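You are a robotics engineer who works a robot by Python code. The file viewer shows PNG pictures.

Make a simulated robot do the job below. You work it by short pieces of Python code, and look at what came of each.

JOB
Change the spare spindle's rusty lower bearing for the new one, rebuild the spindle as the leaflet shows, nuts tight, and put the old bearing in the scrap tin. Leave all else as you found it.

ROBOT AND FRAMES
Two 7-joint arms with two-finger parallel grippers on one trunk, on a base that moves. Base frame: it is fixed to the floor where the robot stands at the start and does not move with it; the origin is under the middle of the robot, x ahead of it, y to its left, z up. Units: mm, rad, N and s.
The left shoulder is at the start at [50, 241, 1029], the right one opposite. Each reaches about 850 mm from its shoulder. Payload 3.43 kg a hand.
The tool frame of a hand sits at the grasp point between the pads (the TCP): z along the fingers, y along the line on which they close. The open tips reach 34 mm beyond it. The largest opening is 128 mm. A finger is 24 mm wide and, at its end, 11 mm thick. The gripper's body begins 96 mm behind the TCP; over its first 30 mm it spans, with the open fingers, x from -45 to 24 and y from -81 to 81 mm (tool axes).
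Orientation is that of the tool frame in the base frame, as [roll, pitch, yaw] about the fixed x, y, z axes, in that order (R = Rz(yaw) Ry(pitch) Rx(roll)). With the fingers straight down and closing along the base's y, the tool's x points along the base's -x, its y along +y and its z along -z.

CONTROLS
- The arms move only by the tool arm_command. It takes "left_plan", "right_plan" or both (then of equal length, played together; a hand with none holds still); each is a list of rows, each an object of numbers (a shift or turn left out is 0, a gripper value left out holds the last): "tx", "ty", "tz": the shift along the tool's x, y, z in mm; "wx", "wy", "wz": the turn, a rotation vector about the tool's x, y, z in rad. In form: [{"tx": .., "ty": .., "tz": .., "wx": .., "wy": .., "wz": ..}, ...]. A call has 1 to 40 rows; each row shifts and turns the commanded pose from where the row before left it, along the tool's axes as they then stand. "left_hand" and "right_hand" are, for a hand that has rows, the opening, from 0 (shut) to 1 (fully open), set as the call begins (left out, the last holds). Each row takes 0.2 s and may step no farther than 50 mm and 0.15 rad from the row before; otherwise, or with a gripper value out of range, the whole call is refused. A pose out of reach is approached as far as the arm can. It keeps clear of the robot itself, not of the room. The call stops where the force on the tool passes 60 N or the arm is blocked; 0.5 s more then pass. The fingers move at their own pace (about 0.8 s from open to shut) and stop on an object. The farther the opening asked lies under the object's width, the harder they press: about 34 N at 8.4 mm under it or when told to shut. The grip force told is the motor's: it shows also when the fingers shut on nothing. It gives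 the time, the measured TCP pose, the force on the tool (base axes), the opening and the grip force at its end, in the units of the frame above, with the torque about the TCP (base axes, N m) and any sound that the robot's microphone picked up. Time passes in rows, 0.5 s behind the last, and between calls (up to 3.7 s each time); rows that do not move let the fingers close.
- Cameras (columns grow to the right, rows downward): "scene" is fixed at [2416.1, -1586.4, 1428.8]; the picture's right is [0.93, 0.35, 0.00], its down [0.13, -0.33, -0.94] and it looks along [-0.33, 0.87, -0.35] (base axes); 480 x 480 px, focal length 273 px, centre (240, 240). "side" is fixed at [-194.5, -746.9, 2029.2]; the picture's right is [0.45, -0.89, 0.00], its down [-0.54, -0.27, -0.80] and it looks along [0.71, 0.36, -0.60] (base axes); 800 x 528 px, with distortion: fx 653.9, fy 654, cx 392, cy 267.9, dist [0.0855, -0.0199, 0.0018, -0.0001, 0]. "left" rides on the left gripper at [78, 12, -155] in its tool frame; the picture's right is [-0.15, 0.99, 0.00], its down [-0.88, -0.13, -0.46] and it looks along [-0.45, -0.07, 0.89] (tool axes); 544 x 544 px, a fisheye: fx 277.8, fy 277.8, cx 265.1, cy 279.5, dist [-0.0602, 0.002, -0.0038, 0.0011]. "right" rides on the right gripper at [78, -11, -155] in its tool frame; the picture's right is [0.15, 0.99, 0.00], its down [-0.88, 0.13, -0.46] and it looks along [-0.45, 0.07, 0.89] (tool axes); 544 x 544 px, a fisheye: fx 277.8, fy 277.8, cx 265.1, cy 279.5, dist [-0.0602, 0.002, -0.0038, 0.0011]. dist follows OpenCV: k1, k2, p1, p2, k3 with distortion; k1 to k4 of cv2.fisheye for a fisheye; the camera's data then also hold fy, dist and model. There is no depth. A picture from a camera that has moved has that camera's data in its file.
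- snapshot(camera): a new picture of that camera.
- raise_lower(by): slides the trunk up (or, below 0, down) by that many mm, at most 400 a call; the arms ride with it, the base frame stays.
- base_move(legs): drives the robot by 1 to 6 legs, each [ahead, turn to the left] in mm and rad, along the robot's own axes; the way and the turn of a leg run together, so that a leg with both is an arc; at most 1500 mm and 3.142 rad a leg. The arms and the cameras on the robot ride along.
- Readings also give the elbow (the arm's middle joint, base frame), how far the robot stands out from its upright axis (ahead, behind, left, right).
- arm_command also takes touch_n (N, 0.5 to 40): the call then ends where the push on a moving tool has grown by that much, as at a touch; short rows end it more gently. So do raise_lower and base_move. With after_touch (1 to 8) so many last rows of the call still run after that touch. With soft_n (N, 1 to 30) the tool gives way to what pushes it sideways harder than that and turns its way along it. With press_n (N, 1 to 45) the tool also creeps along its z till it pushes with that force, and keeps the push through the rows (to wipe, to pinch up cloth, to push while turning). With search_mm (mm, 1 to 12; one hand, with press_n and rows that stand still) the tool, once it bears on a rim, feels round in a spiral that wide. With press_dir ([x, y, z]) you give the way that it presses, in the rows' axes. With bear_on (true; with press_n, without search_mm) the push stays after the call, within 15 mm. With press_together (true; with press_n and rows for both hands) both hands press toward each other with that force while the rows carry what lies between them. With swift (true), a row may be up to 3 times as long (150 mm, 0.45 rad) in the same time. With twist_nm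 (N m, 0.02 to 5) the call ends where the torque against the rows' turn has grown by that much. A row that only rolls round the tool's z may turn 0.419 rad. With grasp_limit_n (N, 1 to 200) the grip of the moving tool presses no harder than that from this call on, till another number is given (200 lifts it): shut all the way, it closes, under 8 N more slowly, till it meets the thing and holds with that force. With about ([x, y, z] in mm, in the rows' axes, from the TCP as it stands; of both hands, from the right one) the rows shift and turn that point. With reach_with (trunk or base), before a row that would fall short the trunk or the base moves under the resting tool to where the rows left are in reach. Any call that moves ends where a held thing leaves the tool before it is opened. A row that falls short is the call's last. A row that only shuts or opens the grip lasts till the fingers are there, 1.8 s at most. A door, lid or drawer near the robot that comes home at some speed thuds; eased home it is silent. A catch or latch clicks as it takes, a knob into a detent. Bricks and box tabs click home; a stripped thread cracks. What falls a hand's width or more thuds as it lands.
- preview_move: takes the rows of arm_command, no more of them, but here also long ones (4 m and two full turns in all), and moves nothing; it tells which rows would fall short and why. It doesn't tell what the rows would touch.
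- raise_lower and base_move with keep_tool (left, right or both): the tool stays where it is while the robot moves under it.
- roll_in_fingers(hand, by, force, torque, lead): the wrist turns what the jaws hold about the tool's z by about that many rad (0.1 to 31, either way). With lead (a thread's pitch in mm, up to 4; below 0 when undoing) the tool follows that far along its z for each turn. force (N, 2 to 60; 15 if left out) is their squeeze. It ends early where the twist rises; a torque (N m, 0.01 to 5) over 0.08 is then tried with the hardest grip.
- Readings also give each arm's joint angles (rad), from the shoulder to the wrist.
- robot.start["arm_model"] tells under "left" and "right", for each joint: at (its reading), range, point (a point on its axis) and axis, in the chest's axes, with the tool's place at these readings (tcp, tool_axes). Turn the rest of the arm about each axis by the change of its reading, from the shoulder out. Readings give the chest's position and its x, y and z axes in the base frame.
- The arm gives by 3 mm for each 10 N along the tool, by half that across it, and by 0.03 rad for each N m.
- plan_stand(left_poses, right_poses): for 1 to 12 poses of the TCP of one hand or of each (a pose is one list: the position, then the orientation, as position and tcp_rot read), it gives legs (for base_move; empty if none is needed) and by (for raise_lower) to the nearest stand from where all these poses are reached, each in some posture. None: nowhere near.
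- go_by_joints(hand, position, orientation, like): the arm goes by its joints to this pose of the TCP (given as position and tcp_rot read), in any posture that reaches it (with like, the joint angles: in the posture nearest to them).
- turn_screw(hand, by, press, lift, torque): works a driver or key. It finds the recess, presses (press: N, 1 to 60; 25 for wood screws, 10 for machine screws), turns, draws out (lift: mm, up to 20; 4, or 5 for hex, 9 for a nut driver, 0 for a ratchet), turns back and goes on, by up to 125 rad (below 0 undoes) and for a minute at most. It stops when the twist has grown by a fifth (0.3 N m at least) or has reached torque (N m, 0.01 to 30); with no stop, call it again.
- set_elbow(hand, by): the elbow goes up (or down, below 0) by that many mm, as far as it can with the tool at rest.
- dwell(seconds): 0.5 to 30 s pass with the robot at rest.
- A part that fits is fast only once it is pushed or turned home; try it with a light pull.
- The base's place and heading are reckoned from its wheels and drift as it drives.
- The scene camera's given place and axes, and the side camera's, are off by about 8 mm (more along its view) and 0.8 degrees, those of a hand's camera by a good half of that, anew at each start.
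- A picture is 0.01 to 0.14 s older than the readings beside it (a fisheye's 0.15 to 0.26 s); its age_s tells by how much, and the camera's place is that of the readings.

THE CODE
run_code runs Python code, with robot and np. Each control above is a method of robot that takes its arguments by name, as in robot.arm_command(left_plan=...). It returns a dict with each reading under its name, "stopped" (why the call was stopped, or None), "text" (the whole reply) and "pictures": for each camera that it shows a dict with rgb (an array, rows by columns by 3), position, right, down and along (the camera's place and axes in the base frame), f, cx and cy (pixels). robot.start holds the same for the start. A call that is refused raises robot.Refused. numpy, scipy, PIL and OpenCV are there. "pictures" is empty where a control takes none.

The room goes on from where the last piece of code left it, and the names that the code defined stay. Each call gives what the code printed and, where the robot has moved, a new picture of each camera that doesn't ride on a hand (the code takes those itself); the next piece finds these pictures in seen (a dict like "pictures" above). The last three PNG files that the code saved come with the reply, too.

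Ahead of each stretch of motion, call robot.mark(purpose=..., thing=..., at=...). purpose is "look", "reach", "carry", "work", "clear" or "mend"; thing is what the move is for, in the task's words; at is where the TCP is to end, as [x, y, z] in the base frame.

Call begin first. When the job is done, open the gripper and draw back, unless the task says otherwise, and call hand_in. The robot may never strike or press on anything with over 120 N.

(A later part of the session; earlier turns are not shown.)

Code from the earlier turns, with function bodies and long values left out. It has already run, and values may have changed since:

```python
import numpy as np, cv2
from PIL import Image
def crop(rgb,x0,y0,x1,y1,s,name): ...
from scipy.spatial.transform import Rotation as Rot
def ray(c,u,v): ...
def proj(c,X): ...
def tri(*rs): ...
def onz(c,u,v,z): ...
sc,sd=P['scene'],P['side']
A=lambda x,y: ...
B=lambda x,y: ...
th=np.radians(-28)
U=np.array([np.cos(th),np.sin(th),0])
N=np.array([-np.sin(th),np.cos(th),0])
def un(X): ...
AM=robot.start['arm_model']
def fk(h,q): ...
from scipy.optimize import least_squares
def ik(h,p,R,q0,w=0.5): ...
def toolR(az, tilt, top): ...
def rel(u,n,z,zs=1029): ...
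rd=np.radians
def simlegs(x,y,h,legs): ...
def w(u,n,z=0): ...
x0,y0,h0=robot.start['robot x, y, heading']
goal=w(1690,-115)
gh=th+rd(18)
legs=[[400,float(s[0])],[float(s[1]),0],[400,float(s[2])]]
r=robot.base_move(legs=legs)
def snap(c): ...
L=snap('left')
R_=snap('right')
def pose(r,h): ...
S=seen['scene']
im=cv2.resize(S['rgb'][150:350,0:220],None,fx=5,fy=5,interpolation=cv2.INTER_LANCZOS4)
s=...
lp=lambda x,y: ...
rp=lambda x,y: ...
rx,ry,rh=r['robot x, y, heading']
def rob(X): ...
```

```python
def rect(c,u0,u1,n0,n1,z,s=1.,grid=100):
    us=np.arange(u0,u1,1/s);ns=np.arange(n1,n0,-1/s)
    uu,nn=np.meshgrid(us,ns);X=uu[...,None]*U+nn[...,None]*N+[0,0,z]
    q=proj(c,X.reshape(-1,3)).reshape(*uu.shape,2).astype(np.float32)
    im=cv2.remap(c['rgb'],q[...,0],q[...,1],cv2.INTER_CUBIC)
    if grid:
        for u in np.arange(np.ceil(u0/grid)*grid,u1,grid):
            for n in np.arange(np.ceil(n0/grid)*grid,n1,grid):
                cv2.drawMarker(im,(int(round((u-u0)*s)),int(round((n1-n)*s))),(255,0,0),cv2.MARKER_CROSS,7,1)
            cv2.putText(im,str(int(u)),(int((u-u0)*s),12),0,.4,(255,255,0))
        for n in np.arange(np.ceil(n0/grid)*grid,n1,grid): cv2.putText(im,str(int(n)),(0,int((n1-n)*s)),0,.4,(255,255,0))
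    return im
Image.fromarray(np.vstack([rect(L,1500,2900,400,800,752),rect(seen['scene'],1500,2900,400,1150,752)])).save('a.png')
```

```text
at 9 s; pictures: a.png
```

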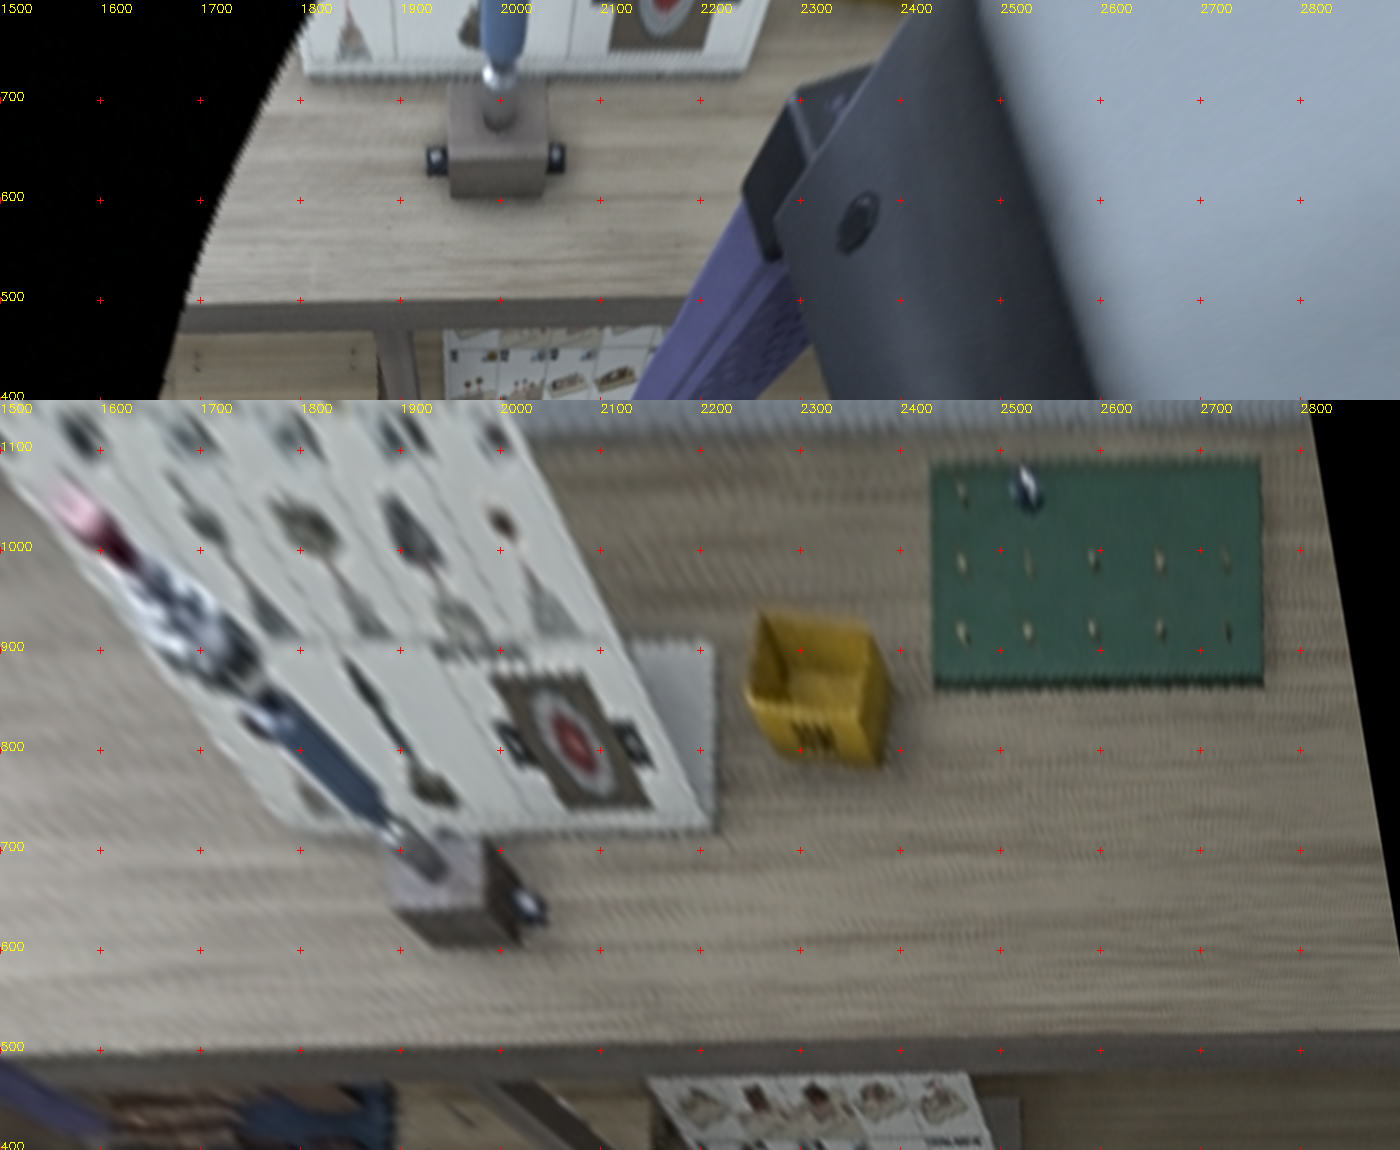

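```python
from scipy.spatial.transform import Slerp
last=r
def rows_from(p0,R0,poses):
    rows=[];p,R=p0.copy(),R0.copy()
    for q,Q in poses:
        t=R.T@(q-p);wv=Rot.from_matrix(R.T@Q).as_rotvec()
        rows.append(dict(tx=float(t[0]),ty=float(t[1]),tz=float(t[2]),wx=float(wv[0]),wy=float(wv[1]),wz=float(wv[2])));p,R=q,Q
    return rows
def interp(p0,R0,p1,R1,step=40,rstep=.13,n=None):
    a=np.linalg.norm(Rot.from_matrix(R0.T@R1).as_rotvec())
    if n is None:n=max(1,int(np.ceil(max(np.linalg.norm(p1-p0)/step,a/rstep))))
    S=Slerp([0,1],Rot.from_matrix([R0,R1]))
    return [(p0+(p1-p0)*i/n,S(i/n).as_matrix()) for i in range(1,n+1)]
def fromrob(v,r=None):
    x,y,h=(r or last)['robot x, y, heading'];return np.array([x+v[0]*np.cos(h)-v[1]*np.sin(h),y+v[0]*np.sin(h)+v[1]*np.cos(h),v[2]])
u0,n0=2030,315
def camtcp(cam,R,h): return cam-R@np.array([78,12 if h=='left' else -11,-155.])
RL=toolR(rd(-80),rd(68),0); pL=camtcp(rel(1675,585,960,0),RL,'left')
RR=toolR(rd(8),rd(48),0); pR=camtcp(rel(2030,525,1075,0),RR,'right')
print(pL,pR)
print(ik('left',pL-[0,0,1029],RL,np.array(last['left_joint angles'])),ik('right',pR-[0,0,1029],RR,np.array(last['right_joint angles'])))
Rh=Rot.from_euler('z',rh).as_matrix()
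a=interp(*pose(last,'left'),fromrob(pL),Rh@RL,n=14);b=interp(*pose(last,'right'),fromrob(pR),Rh@RR,n=14)
lrows=rows_from(*pose(last,'left'),a);rrows=rows_from(*pose(last,'right'),b)
print(lrows[0],rrows[0])
print(robot.preview_move(left_plan=lrows,right_plan=rrows)['text'])
```

```text
[288.21 182.61 974.26] [ 374.22   34.19 1029.25]
(array([ 0.63,  0.42,  0.52,  2.48, -1.08,  1.98, -2.97]), np.float64(59.343901108324715)) (array([ 2.04,  0.14, -1.32,  2.12, -1.82,  1.82, -1.34]), np.float64(0.0015872069086383493))
{'tx': 9.01844902951579, 'ty': 2.1983985689084014, 'tz': 2.590137723837716, 'wx': 0.058479564354623766, 'wy': -0.07007912965468271, 'wz': 0.08663313346513425} {'tx': 0.0627353305638112, 'ty': 18.97956943962301, 'tz': -2.6518607024978897, 'wx': -0.00426321721185568, 'wy': -0.05979361267245342, 'wz': -0.009876099082601552}
left hand would fall short: row 10, 13, 14 (row 10: joint 7 at its end (1 is at the shoulder); short by 8.0 mm and 0.105 rad; another posture of the arm reaches the last pose; with reach_with the robot looks for a place from which the rows are in reach)
at 9 s; pictures: scene, side
```

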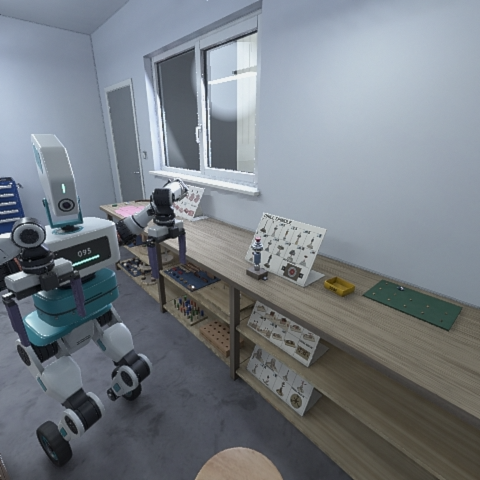

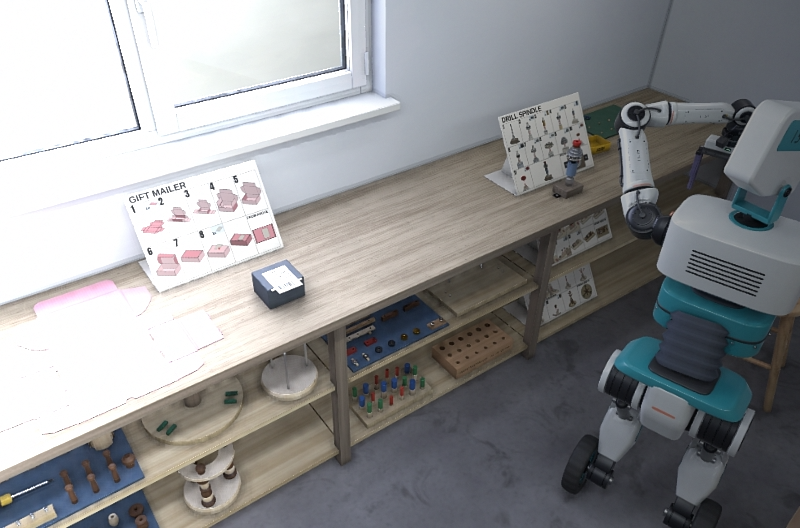

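```python
qL=np.array(last['left_joint angles'])
camL=dict(position=np.array([78,12,-155.]),right=np.array([-.146,.989,0]),down=np.array([-.88,-.13,-.457]),along=np.array([-.452,-.067,.889]),f=277.8,fy=277.8,cx=265.1,cy=279.5,dist=np.array([-0.0602,0.002,-0.0038,0.0011]),model='fisheye')
sp=lambda z:rel(1997,640,z,0)
rg=np.array(AM['left']['range'])
def ev(q):
    p,R,pts=fk('left',q);p=p+[0,0,1029];cam=p+R@camL['position']
    px=proj(camL,[R.T@(sp(z)-p) for z in (790,900,1010)])
    tips=[np.linalg.norm((p+R@[0,s*70,34]-sp(0))[:2]) for s in (-1,1)]
    return p,R,cam,px,tips,pts+[0,0,1029]
def f(q):
    p,R,cam,px,tips,pts=ev(q)
    return np.r_[(np.linalg.norm((cam-sp(0))[:2])-270)*.3,(cam[2]-960)*.5,np.maximum(px[:,1]-335,0),np.maximum(np.abs(px[:,0]-275)-55,0),np.maximum(70-px[:,1],0),np.maximum(135-np.array(tips),0),max(0,230-pts[5][0]),8*(q-qL)]
for seed in range(4):
    q0=np.clip(qL+np.random.RandomState(seed).randn(7)*.4*(seed>0),rg[:,0]+.2,rg[:,1]-.2)
    s=least_squares(f,q0,bounds=(rg[:,0]+.15,rg[:,1]-.15));p,R,cam,px,tips,pts=ev(s.x)
    print(round(s.cost),s.x,'tcp',p,'z',R[:,2],'x',R[:,0],'cam',cam,px.round().tolist(),tips,'elbow',pts[3],'wrist',pts[5])
    if seed==0: qLobs=s.x
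```

```text
64 [ 1.61  0.92 -2.04  1.43 -0.08  1.49 -2.12] tcp [395.79 163.14 859.97] z [-0.45 -0.87 -0.18] x [-0.19 -0.11  0.98] cam [440.75 295.65 963.27] [[276.0, 248.0], [250.0, 162.0], [220.0, 69.0]] [np.float64(134.1816883502818), np.float64(134.11546402596716)] elbow [ 251.61  477.41 1027.72] wrist [503.   368.82 903.53]
77 [ 1.74  0.89 -2.23  1.44 -0.04  1.52 -1.47] tcp [385.9  174.06 858.91] z [-0.49 -0.84 -0.23] x [ 0.4  -0.45  0.8 ] cam [483.93 273.08 963.01] [[239.0, 232.0], [280.0, 153.0], [330.0, 69.0]] [np.float64(134.12281172801147), np.float64(134.14262031258662)] elbow [ 255.6   472.79 1052.17] wrist [502.05 372.48 912.14]
2327 [ 2.14  0.69 -1.73  2.32 -1.65  0.8  -2.31] tcp [373.05 -19.06 965.89] z [ 0.37 -0.61 -0.7 ] x [-0.4   0.58 -0.71] cam [ 294.06  126.74 1018.39] [[226.0, 53.0], [220.0, 125.0], [220.0, 343.0]] [np.float64(111.0195015069175), np.float64(124.23320023572907)] elbow [ 263.95  422.96 1161.82] wrist [ 284.98  124.59 1131.13]
64 [ 1.61  0.92 -2.04  1.43 -0.08  1.49 -2.12] tcp [395.79 163.14 859.97] z [-0.45 -0.87 -0.18] x [-0.19 -0.11  0.98] cam [440.75 295.65 963.27] [[276.0, 248.0], [250.0, 162.0], [220.0, 69.0]] [np.float64(134.18168812165533), np.float64(134.1154671307634)] elbow [ 251.61  477.41 1027.72] wrist [502.99 368.82 903.53]
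at 9 s; pictures: none, as the robot has not moved
```

```python
def f(q):
    p,R,cam,px,tips,pts=ev(q)
    fing=np.where(px[:,1]>215,np.maximum(np.abs(px[:,0]-265)-50,0),0)
    return np.r_[(np.linalg.norm((cam-sp(0))[:2])-270)*.3,(cam[2]-965)*.4,np.maximum(px[:,1]-335,0),np.minimum(fing,np.maximum(px[:,1]-215,0)),np.maximum(np.hypot(px[:,0]-265,px[:,1]-280)-215,0),np.maximum(150-np.array(tips),0),max(0,200-pts[5][0]),max(0,cam[0]-330),max(0,p[0]-330),max(0,870-p[2]),max(0,150-p[1]),8*(q-qL)]
res=[]
for seed in range(25):
    q0=np.clip(qL+np.random.RandomState(seed).randn(7)*.8*(seed>0),rg[:,0]+.2,rg[:,1]-.2)
    s=least_squares(f,q0,bounds=(rg[:,0]+.12,rg[:,1]-.12),max_nfev=80);res.append((s.cost,s.x))
res.sort(key=lambda a:a[0]);pc=-9
for c,x in res[:15]:
    if c-pc<1: continue
    pc=c;p,R,cam,px,tips,pts=ev(x)
    print(round(c),x,'tcp',p,'z',R[:,2],'x',R[:,0],'cam',cam,px.round().tolist(),np.round(tips),'elbow',pts[3],'wrist',pts[5])
```

```text
119 [ 2.04  1.66 -2.33  2.14 -0.4   0.92 -2.18] tcp [330.74 200.73 869.65] z [ 0.1  -0.95 -0.29] x [-0.49 -0.3   0.82] cam [267.09 325.18 973.15] [[293.0, 217.0], [235.0, 154.0], [167.0, 87.0]] [149. 149.] elbow [  44.04  551.12 1010.48] wrist [307.51 425.14 938.91]
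at 9 s; pictures: none, as the robot has not moved
```

```python
def fkw(h,q,r=None):
    r=r or last;p,R,_=fk(h,q);C=np.array(r['chest axes']).T
    return np.array(r['chest position'])+C@p,C@R
qLobs=res[0][1]
n=15
a=[fkw('left',qL+(qLobs-qL)*i/n) for i in range(1,n+1)]
b=interp(*pose(last,'right'),fromrob(pR),Rh@RR,n=n)
lrows=rows_from(*pose(last,'left'),a);rrows=rows_from(*pose(last,'right'),b)
print(np.array([rob(p) for p,_ in a]).round()); print(max(np.linalg.norm([x['wx'],x['wy'],x['wz']]) for x in lrows))
print(robot.preview_move(left_plan=lrows,right_plan=rrows)['text'])
```

```text
[[410. 158. 996.]
 [405. 166. 981.]
 [400. 172. 967.]
 [394. 176. 953.]
 [387. 180. 941.]
 [381. 184. 929.]
 [374. 186. 919.]
 [367. 188. 910.]
 [361. 189. 902.]
 [355. 190. 895.]
 [349. 191. 888.]
 [344. 193. 883.]
 [339. 194. 878.]
 [335. 196. 874.]
 [332. 198. 870.]]
0.1191967497983013
every row is in reach
at 9 s; pictures: scene, side
```

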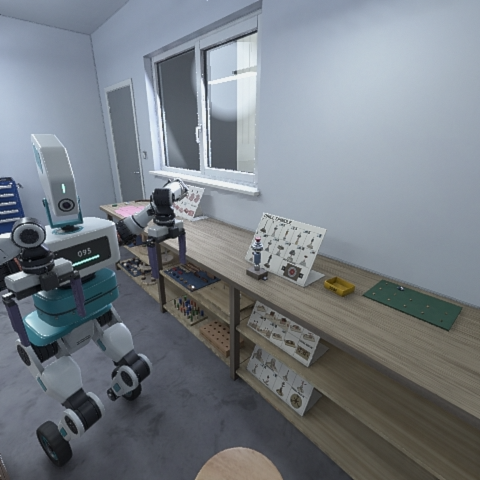

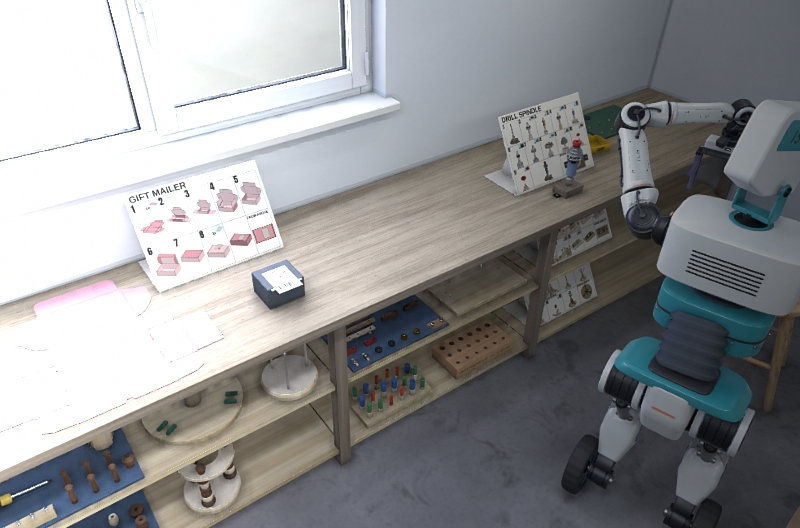

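```python
robot.mark(purpose='reach',thing='spindle',at=w(2000,690,1030).tolist())
last=robot.arm_command(left_plan=lrows,right_plan=rrows,left_hand=0.05);print(last['text'])
for h in ('left','right'): print(h,rob(pose(last,h)[0]))
goal=w(u0,n0);gh=th+np.pi/2
x0,y0,h0=last['robot x, y, heading']
s=least_squares(lambda v:(simlegs(x0,y0,h0,[[v[0],0],[v[1],v[2]]])-[goal[0],goal[1],gh])*[1,1,1000],[30,500,1.2]).x;print(s)
if last['stopped'] is None and pose(last,'right')[0][2]>1020:
    last=robot.base_move(legs=[[float(s[0]+s[1]*.7),float(s[2]*.7-.03)]]) if False else robot.base_move(legs=[[float(s[0]),0],[float(s[1]*.72),float(s[2]*.72)]])
    print(last['text'])
    L=snap('left');R_=snap('right');shots={'L1':L,'R1':R_}
    Image.fromarray(np.hstack([L['rgb'][::-1,::-1][::-1,::-1],R_['rgb'][::-1,::-1]])).resize((1632,816),Image.LANCZOS).save('a.png')
```

```text
time: 12.7
left_position: [1779.2, -789.7, 869.6]
left_tcp_rot: [-2.101, -0.965, -2.771]
left_force: [-0.1, 0.6, 0.6]
left_ft_torque: [0.01, -0.03, -0.03]
left_width: 6.6
left_finger_force: 0.1
left_joint angles: [1.815, 1.649, -2.126, 2.14, -0.367, 0.913, -2.206]
left_elbow: [1564.3, -393.4, 1017.8]
right_position: [1795.4, -958.7, 1027.8]
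right_tcp_rot: [3.139, 0.841, 3.104]
right_force: [-0.3, 1.2, 0.4]
right_ft_torque: [0.03, -0.01, -0.01]
right_width: 128.4
right_finger_force: 0.0
right_joint angles: [2.246, 0.169, -1.47, 2.121, -1.707, 1.616, -1.306]
right_elbow: [1656.3, -1247.9, 1221.9]
left joints allow a turn about the tool's z of: [0.873, -5.236]
right joints allow a turn about the tool's z of: [4.363, -1.571]
trunk travel left (down, up): [-200.0, 201.0]
robot x, y, heading: [1420.1, -926.4, -0.177]
stands out: [417.0, 280.0, 613.0, 335.0]
chest position: [1419.6, -926.8, 1027.0]
chest axes: [[0.9838, -0.1795, 0.0], [0.1795, 0.9838, 0.0002], [0.0, -0.0002, 1.0]]
left [330.42 198.5  869.6 ]
right [ 375.64   34.86 1027.8 ]
[  2.15 615.93   1.26]
time: 15.9
left_position: [1944.4, -439.2, 869.4]
left_tcp_rot: [-2.101, -0.964, -1.841]
left_force: [0.5, -0.1, 0.2]
left_ft_torque: [0.03, 0.0, 0.0]
left_width: 6.6
left_finger_force: 0.0
left_joint angles: [1.813, 1.648, -2.126, 2.138, -0.367, 0.913, -2.206]
left_elbow: [1495.2, -374.5, 1017.7]
right_position: [2089.5, -528.2, 1028.5]
right_tcp_rot: [3.14, 0.842, -2.243]
right_force: [0.0, 0.8, 0.3]
right_ft_torque: [0.0, 0.01, 0.02]
right_width: 128.4
right_finger_force: 0.1
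right_joint angles: [2.244, 0.169, -1.47, 2.122, -1.709, 1.614, -1.306]
right_elbow: [2237.4, -813.3, 1225.3]
trunk travel left (down, up): [-199.0, 202.0]
robot x, y, heading: [1840.1, -810.6, 0.754]
stands out: [418.0, 280.0, 613.0, 335.0]
chest position: [1839.8, -811.5, 1027.9]
chest axes: [[0.7306, 0.6828, -0.0001], [-0.6828, 0.7306, -0.0001], [0.0, 0.0002, 1.0]]
at 16 s; pictures: scene, side, a.png
```

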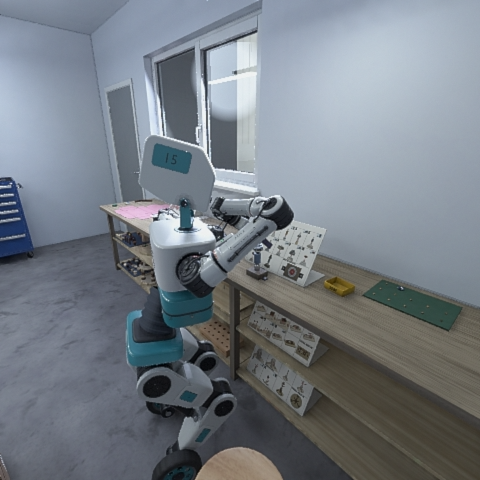

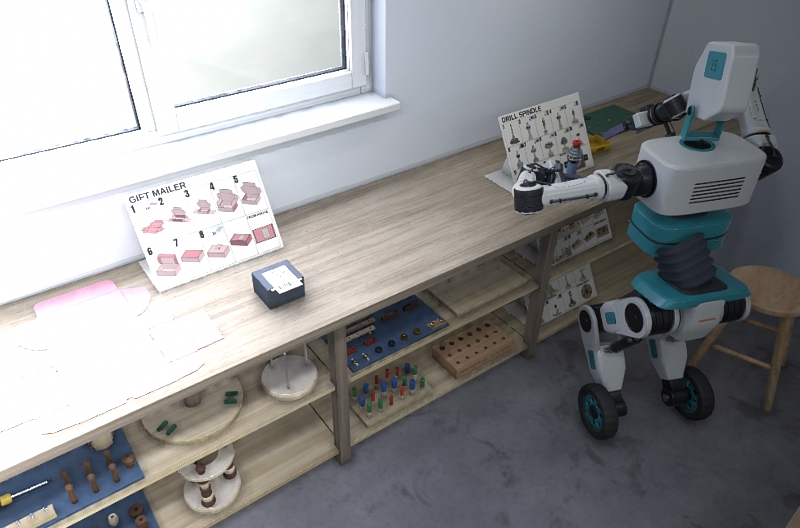

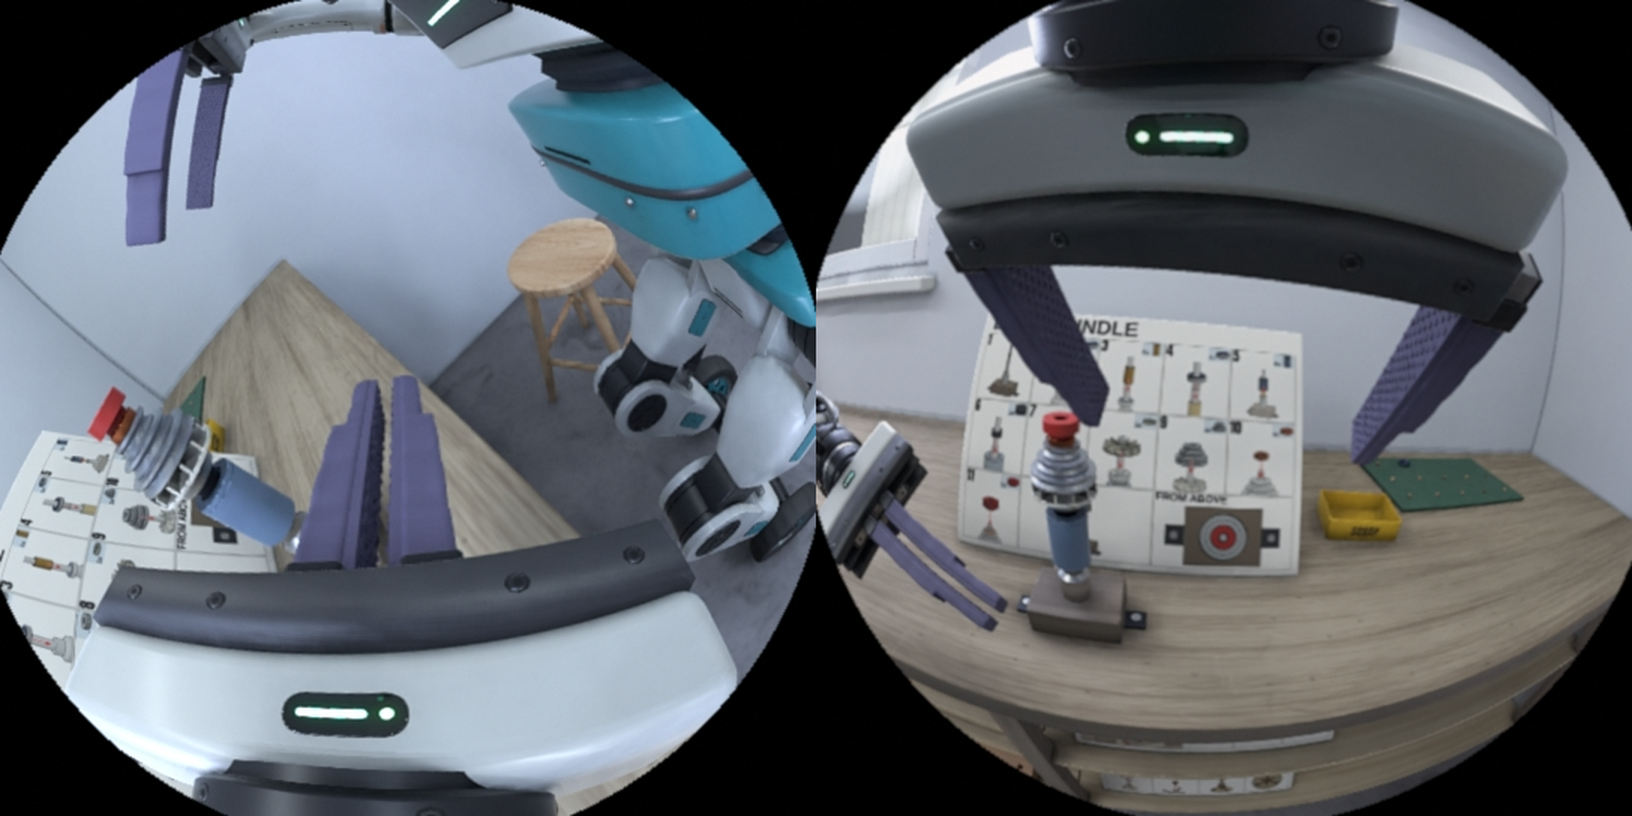

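```python
rx,ry,rh=last['robot x, y, heading']
rq=lambda x,y:(543-(x/1.5-544-.17),543-(y/1.5-.17))
X,e=tri(ray(L,*lp(101,411)),ray(R_,*rq(1061,416)));print('nut top',un(X),e)
print('stool foot',un(onz(L,*lp(553,402),0)))
print('wheel R (side cam)',un(onz(sd,695,417,0)),'foot',un(onz(sd,684,376,0)),'wheel L',un(onz(sd,601,437,0)))
for h in ('left','right'): print(h,un(pose(last,h)[0]))
print(un(np.array([rx,ry,0])),np.degrees(rh-th))
def view(c,target,dist_mm_half,px=800,up=(0,0,1),asp=1.):
    # pinhole view from camera c toward target, upright
    o=np.array(c['position']);z=np.array(target)-o;D=np.linalg.norm(z);z/=D
    x=np.cross(z,up);x/=np.linalg.norm(x);y=np.cross(z,x)
    W=int(px*asp);f=px/2/(dist_mm_half/D)
    uu,vv=np.meshgrid(np.arange(W)-W/2,np.arange(px)-px/2)
    X=o+(uu[...,None]*x+vv[...,None]*y+f*z)*D/f
    q=proj(c,X.reshape(-1,3)).reshape(px,W,2).astype(np.float32)
    return cv2.remap(c['rgb'],q[...,0],q[...,1],cv2.INTER_LANCZOS4)
def plane(c,o,ex,ey,x0,x1,y0,y1,s):
    xx,yy=np.meshgrid(x0+np.arange(int((x1-x0)*s))/s,y1-np.arange(int((y1-y0)*s))/s)
    X=o+xx[...,None]*ex+yy[...,None]*ey
    q=proj(c,X.reshape(-1,3)).reshape(*xx.shape,2).astype(np.float32)
    return cv2.remap(c['rgb'],q[...,0],q[...,1],cv2.INTER_LANCZOS4)
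Z=np.array([0,0,1.])
def side(c,S,z0,z1,hw,s,grid=True):
    d=np.array(S)-c['position'];d[2]=0;d/=np.linalg.norm(d);ex=np.cross(d,Z)
    im=plane(c,np.array([S[0],S[1],0]),ex,Z,-hw,hw,z0,z1,s)
    if grid:
        for z in range(int(np.ceil(z0/10)*10),int(z1),10):
            y=int(round((z1-z)*s));cv2.line(im,(0,y),(12,y),(255,255,0));cv2.putText(im,str(z),(14,y+4),0,.4,(255,255,0))
        for x in range(-int(hw//10*10),int(hw),10):
            xx=int(round((x+hw)*s));cv2.line(im,(xx,0),(xx,20 if x==0 else 8),(255,255,0));cv2.line(im,(xx,im.shape[0]),(xx,im.shape[0]-(20 if x==0 else 8)),(255,255,0))
    return im
SP=X
Image.fromarray(np.hstack([side(L,SP,760,980,60,5),side(R_,SP,760,980,60,5)])).save('a.png')
LEY=N*np.sin(rd(28.5))+Z*np.cos(rd(28.5))
Image.fromarray(plane(R_,w(2025,725,752),U,LEY,-240,240,-10,320,3)).save('b.png')
```

```text
nut top [1979.57  634.41  969.24] [0.5535247942904399, 0.5535247942904348]
stool foot [2600.89  265.33    0.  ]
wheel R (side cam) [2140.56  -12.38    0.  ] foot [2294.92  144.1     0.  ] wheel L [1764.75  125.59   -0.  ]
left [1923.    525.05  869.4 ]
right [2092.89  514.59 1028.5 ]
[2005.27  148.16    0.  ] 71.20101775286408
at 16 s; pictures: a.png, b.png
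```

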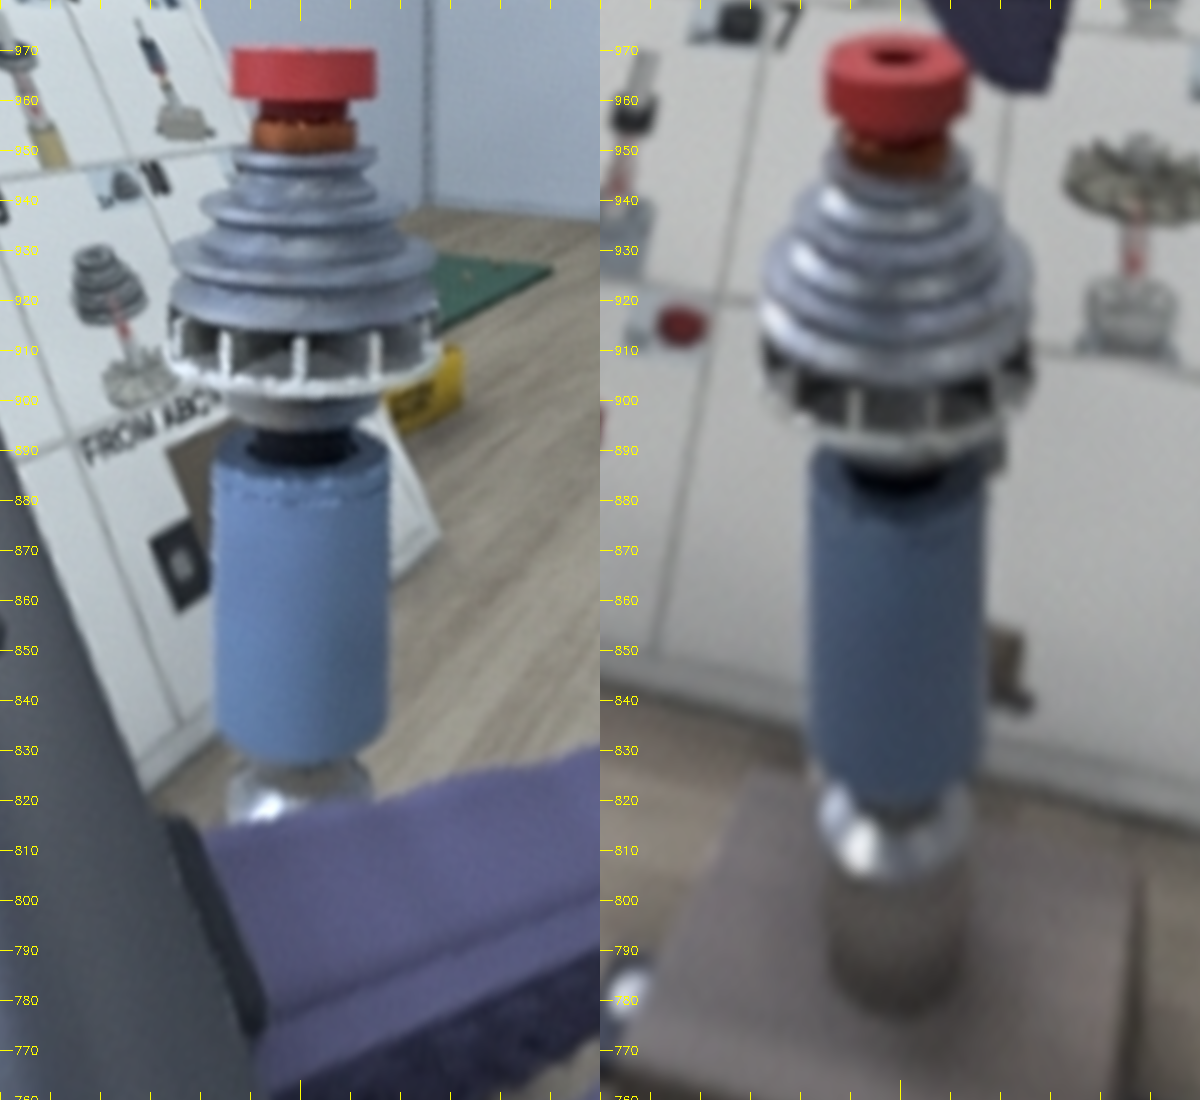

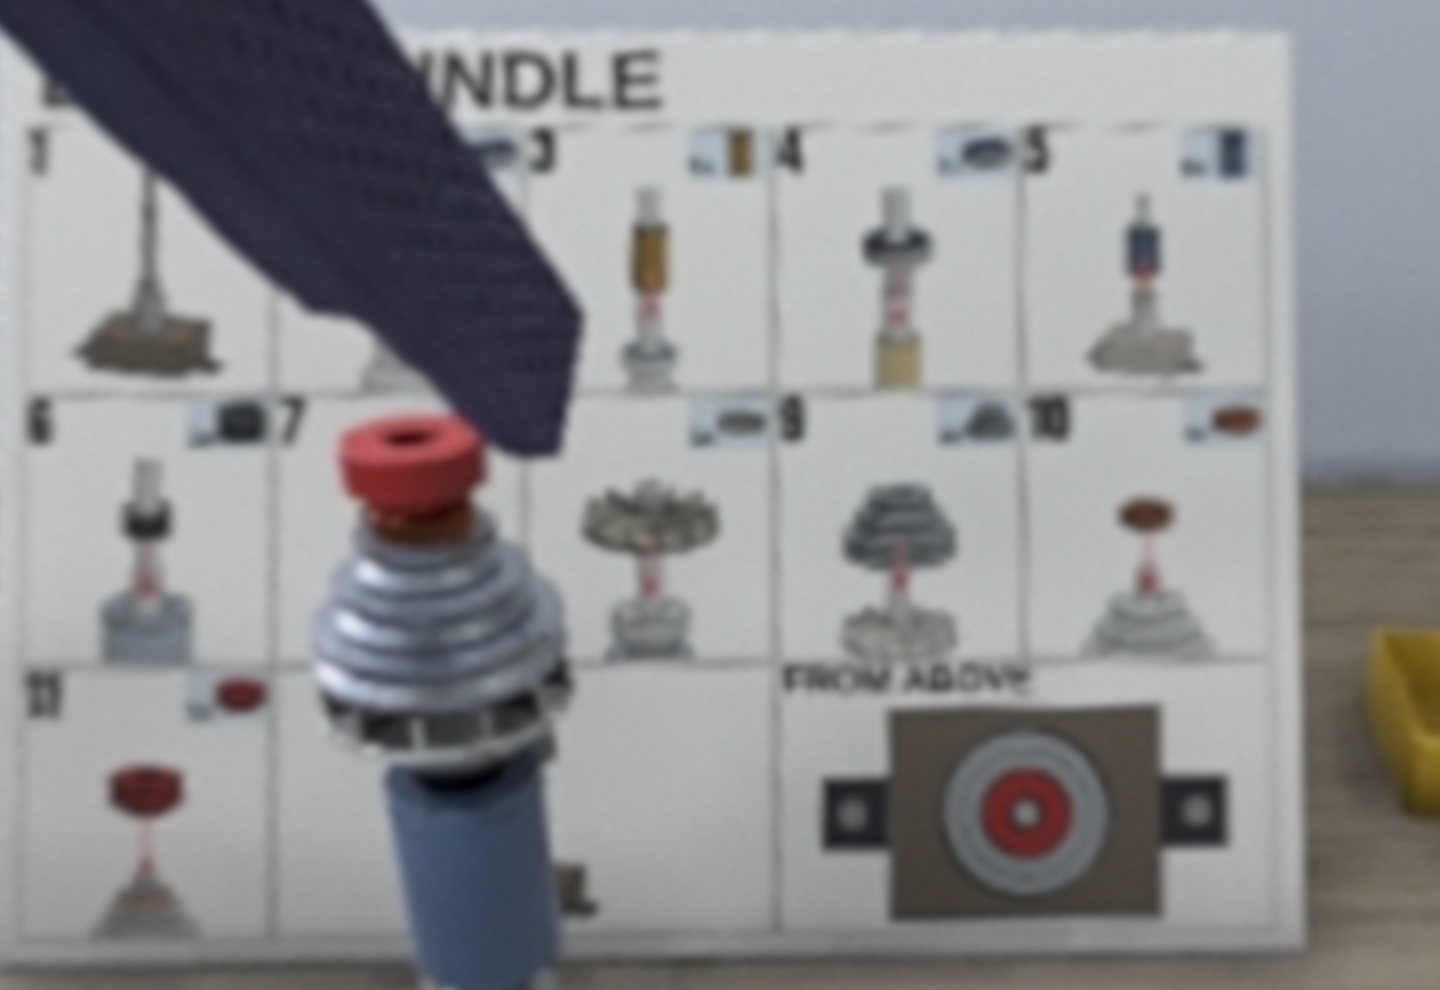

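```python
goal=w(u0,n0);x0,y0,h0=last['robot x, y, heading']
s=least_squares(lambda v:(simlegs(x0,y0,h0,[[v[0],v[1]]])-[goal[0],goal[1],gh])*[1,1,1000],[170,.3]).x;print(s)
last=robot.base_move(legs=[[float(s[0]),float(s[1])]]);print(last['text'])
rx,ry,rh=last['robot x, y, heading'];print(un(np.array([rx,ry,0])),np.degrees(rh-th))
L=snap('left');R_=snap('right');shots.update(L2=L,R2=R_)
Image.fromarray(np.hstack([L['rgb'],R_['rgb'][::-1,::-1]])).resize((1632,816),Image.LANCZOS).save('a.png')
Image.fromarray(plane(R_,w(2010,720,752),U,LEY,-240,240,-10,320,3)).save('b.png')
```

```text
[169.4    0.33]
time: 21.6
left_position: [1929.0, -318.2, 869.8]
left_tcp_rot: [-2.103, -0.963, -1.567]
left_force: [0.4, 0.0, 0.0]
left_ft_torque: [-0.01, -0.01, -0.03]
left_width: 6.6
left_finger_force: 0.1
left_joint angles: [1.813, 1.648, -2.124, 2.138, -0.367, 0.915, -2.206]
left_elbow: [1482.6, -376.5, 1018.2]
right_position: [2092.9, -364.3, 1028.2]
right_tcp_rot: [3.141, 0.841, -1.973]
right_force: [0.7, 0.4, 0.4]
right_ft_torque: [0.01, 0.01, 0.03]
right_width: 128.4
right_finger_force: 0.1
right_joint angles: [2.244, 0.169, -1.47, 2.121, -1.709, 1.614, -1.306]
right_elbow: [2312.0, -595.6, 1223.0]
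trunk travel left (down, up): [-199.0, 202.0]
robot x, y, heading: [1927.6, -703.6, 1.022]
stands out: [418.0, 280.0, 613.0, 335.0]
chest position: [1929.3, -703.7, 1027.2]
chest axes: [[0.519, 0.8548, 0.0], [-0.8548, 0.519, 0.0], [0.0, 0.0, 1.0]]
stops so far: 1
stopped in leg 1: the robot was blocked (the scanner: something stands in the base's way); the commanded pose is now the measured one
[2032.29  283.71    0.  ] 86.55628666237014
at 22 s; pictures: scene, side, a.png, b.png
```

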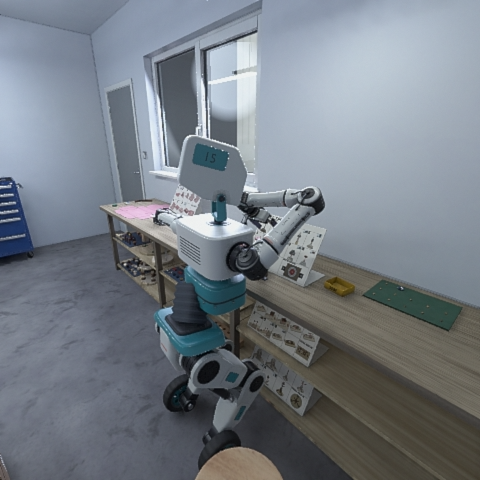

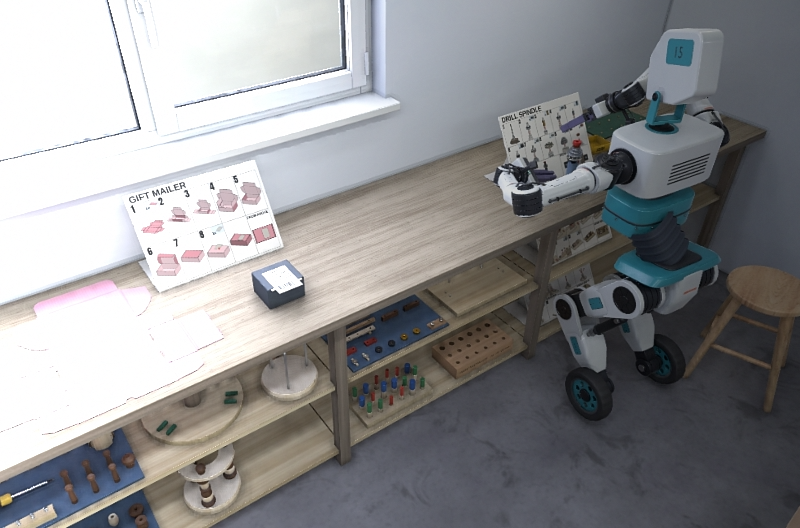

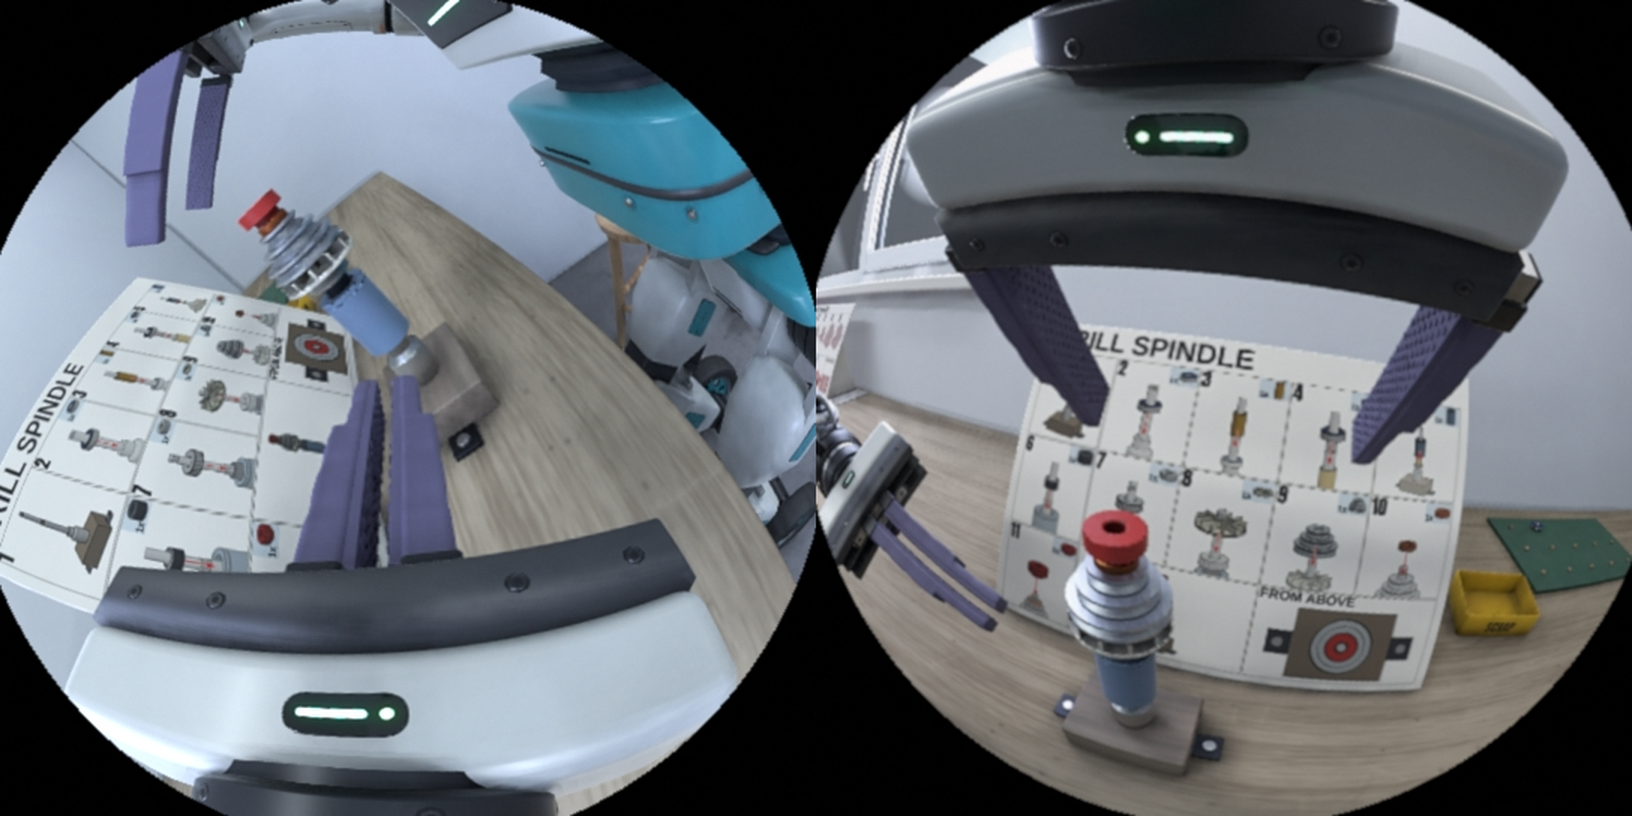

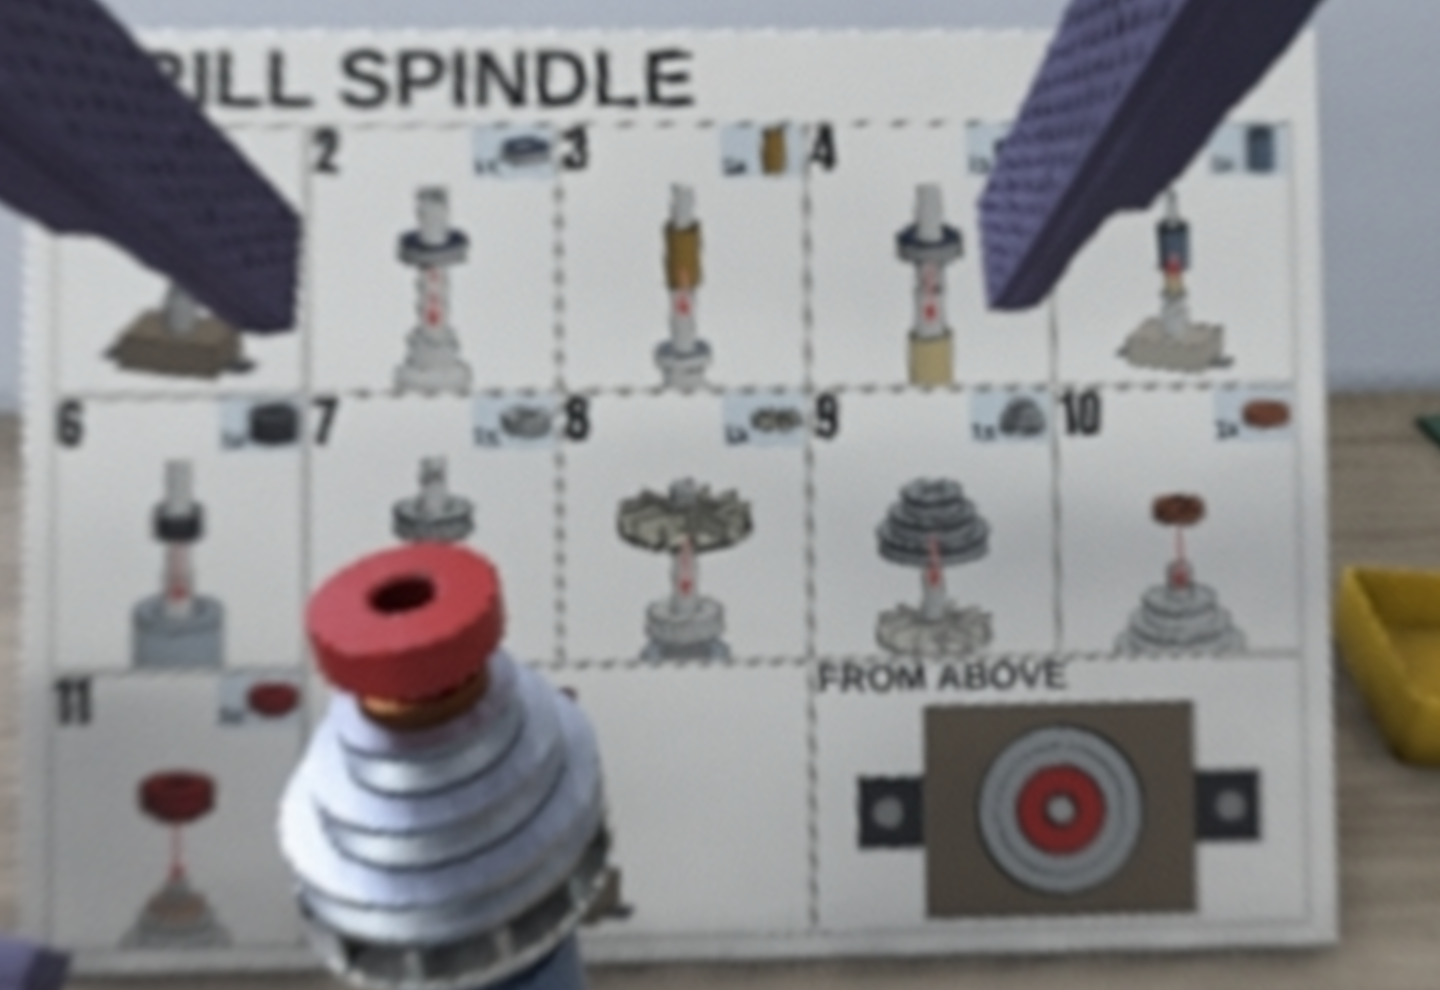

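```python
X,e=tri(ray(L,*lp(255,205)),ray(R_,*rq(1113,527)));print('nut top',un(X),e);SP=X
Image.fromarray(np.hstack([side(L,SP,760,980,60,5),side(R_,SP,760,980,60,5)])).save('a.png')
Image.fromarray(plane(L,w(2010,720,752),U,LEY,-220,60,0,270,4.5)).save('b.png')
Image.fromarray(np.hstack([rect(shots['R1'],2200,2800,720,1150,757,1.4),rect(R_,2200,2800,720,1150,757,1.4)])).save('c.png')
```

```text
nut top [1974.27  635.36  967.84] [0.7221607524584404, 0.7221607524583352]
at 22 s; pictures: a.png, b.png, c.png
```

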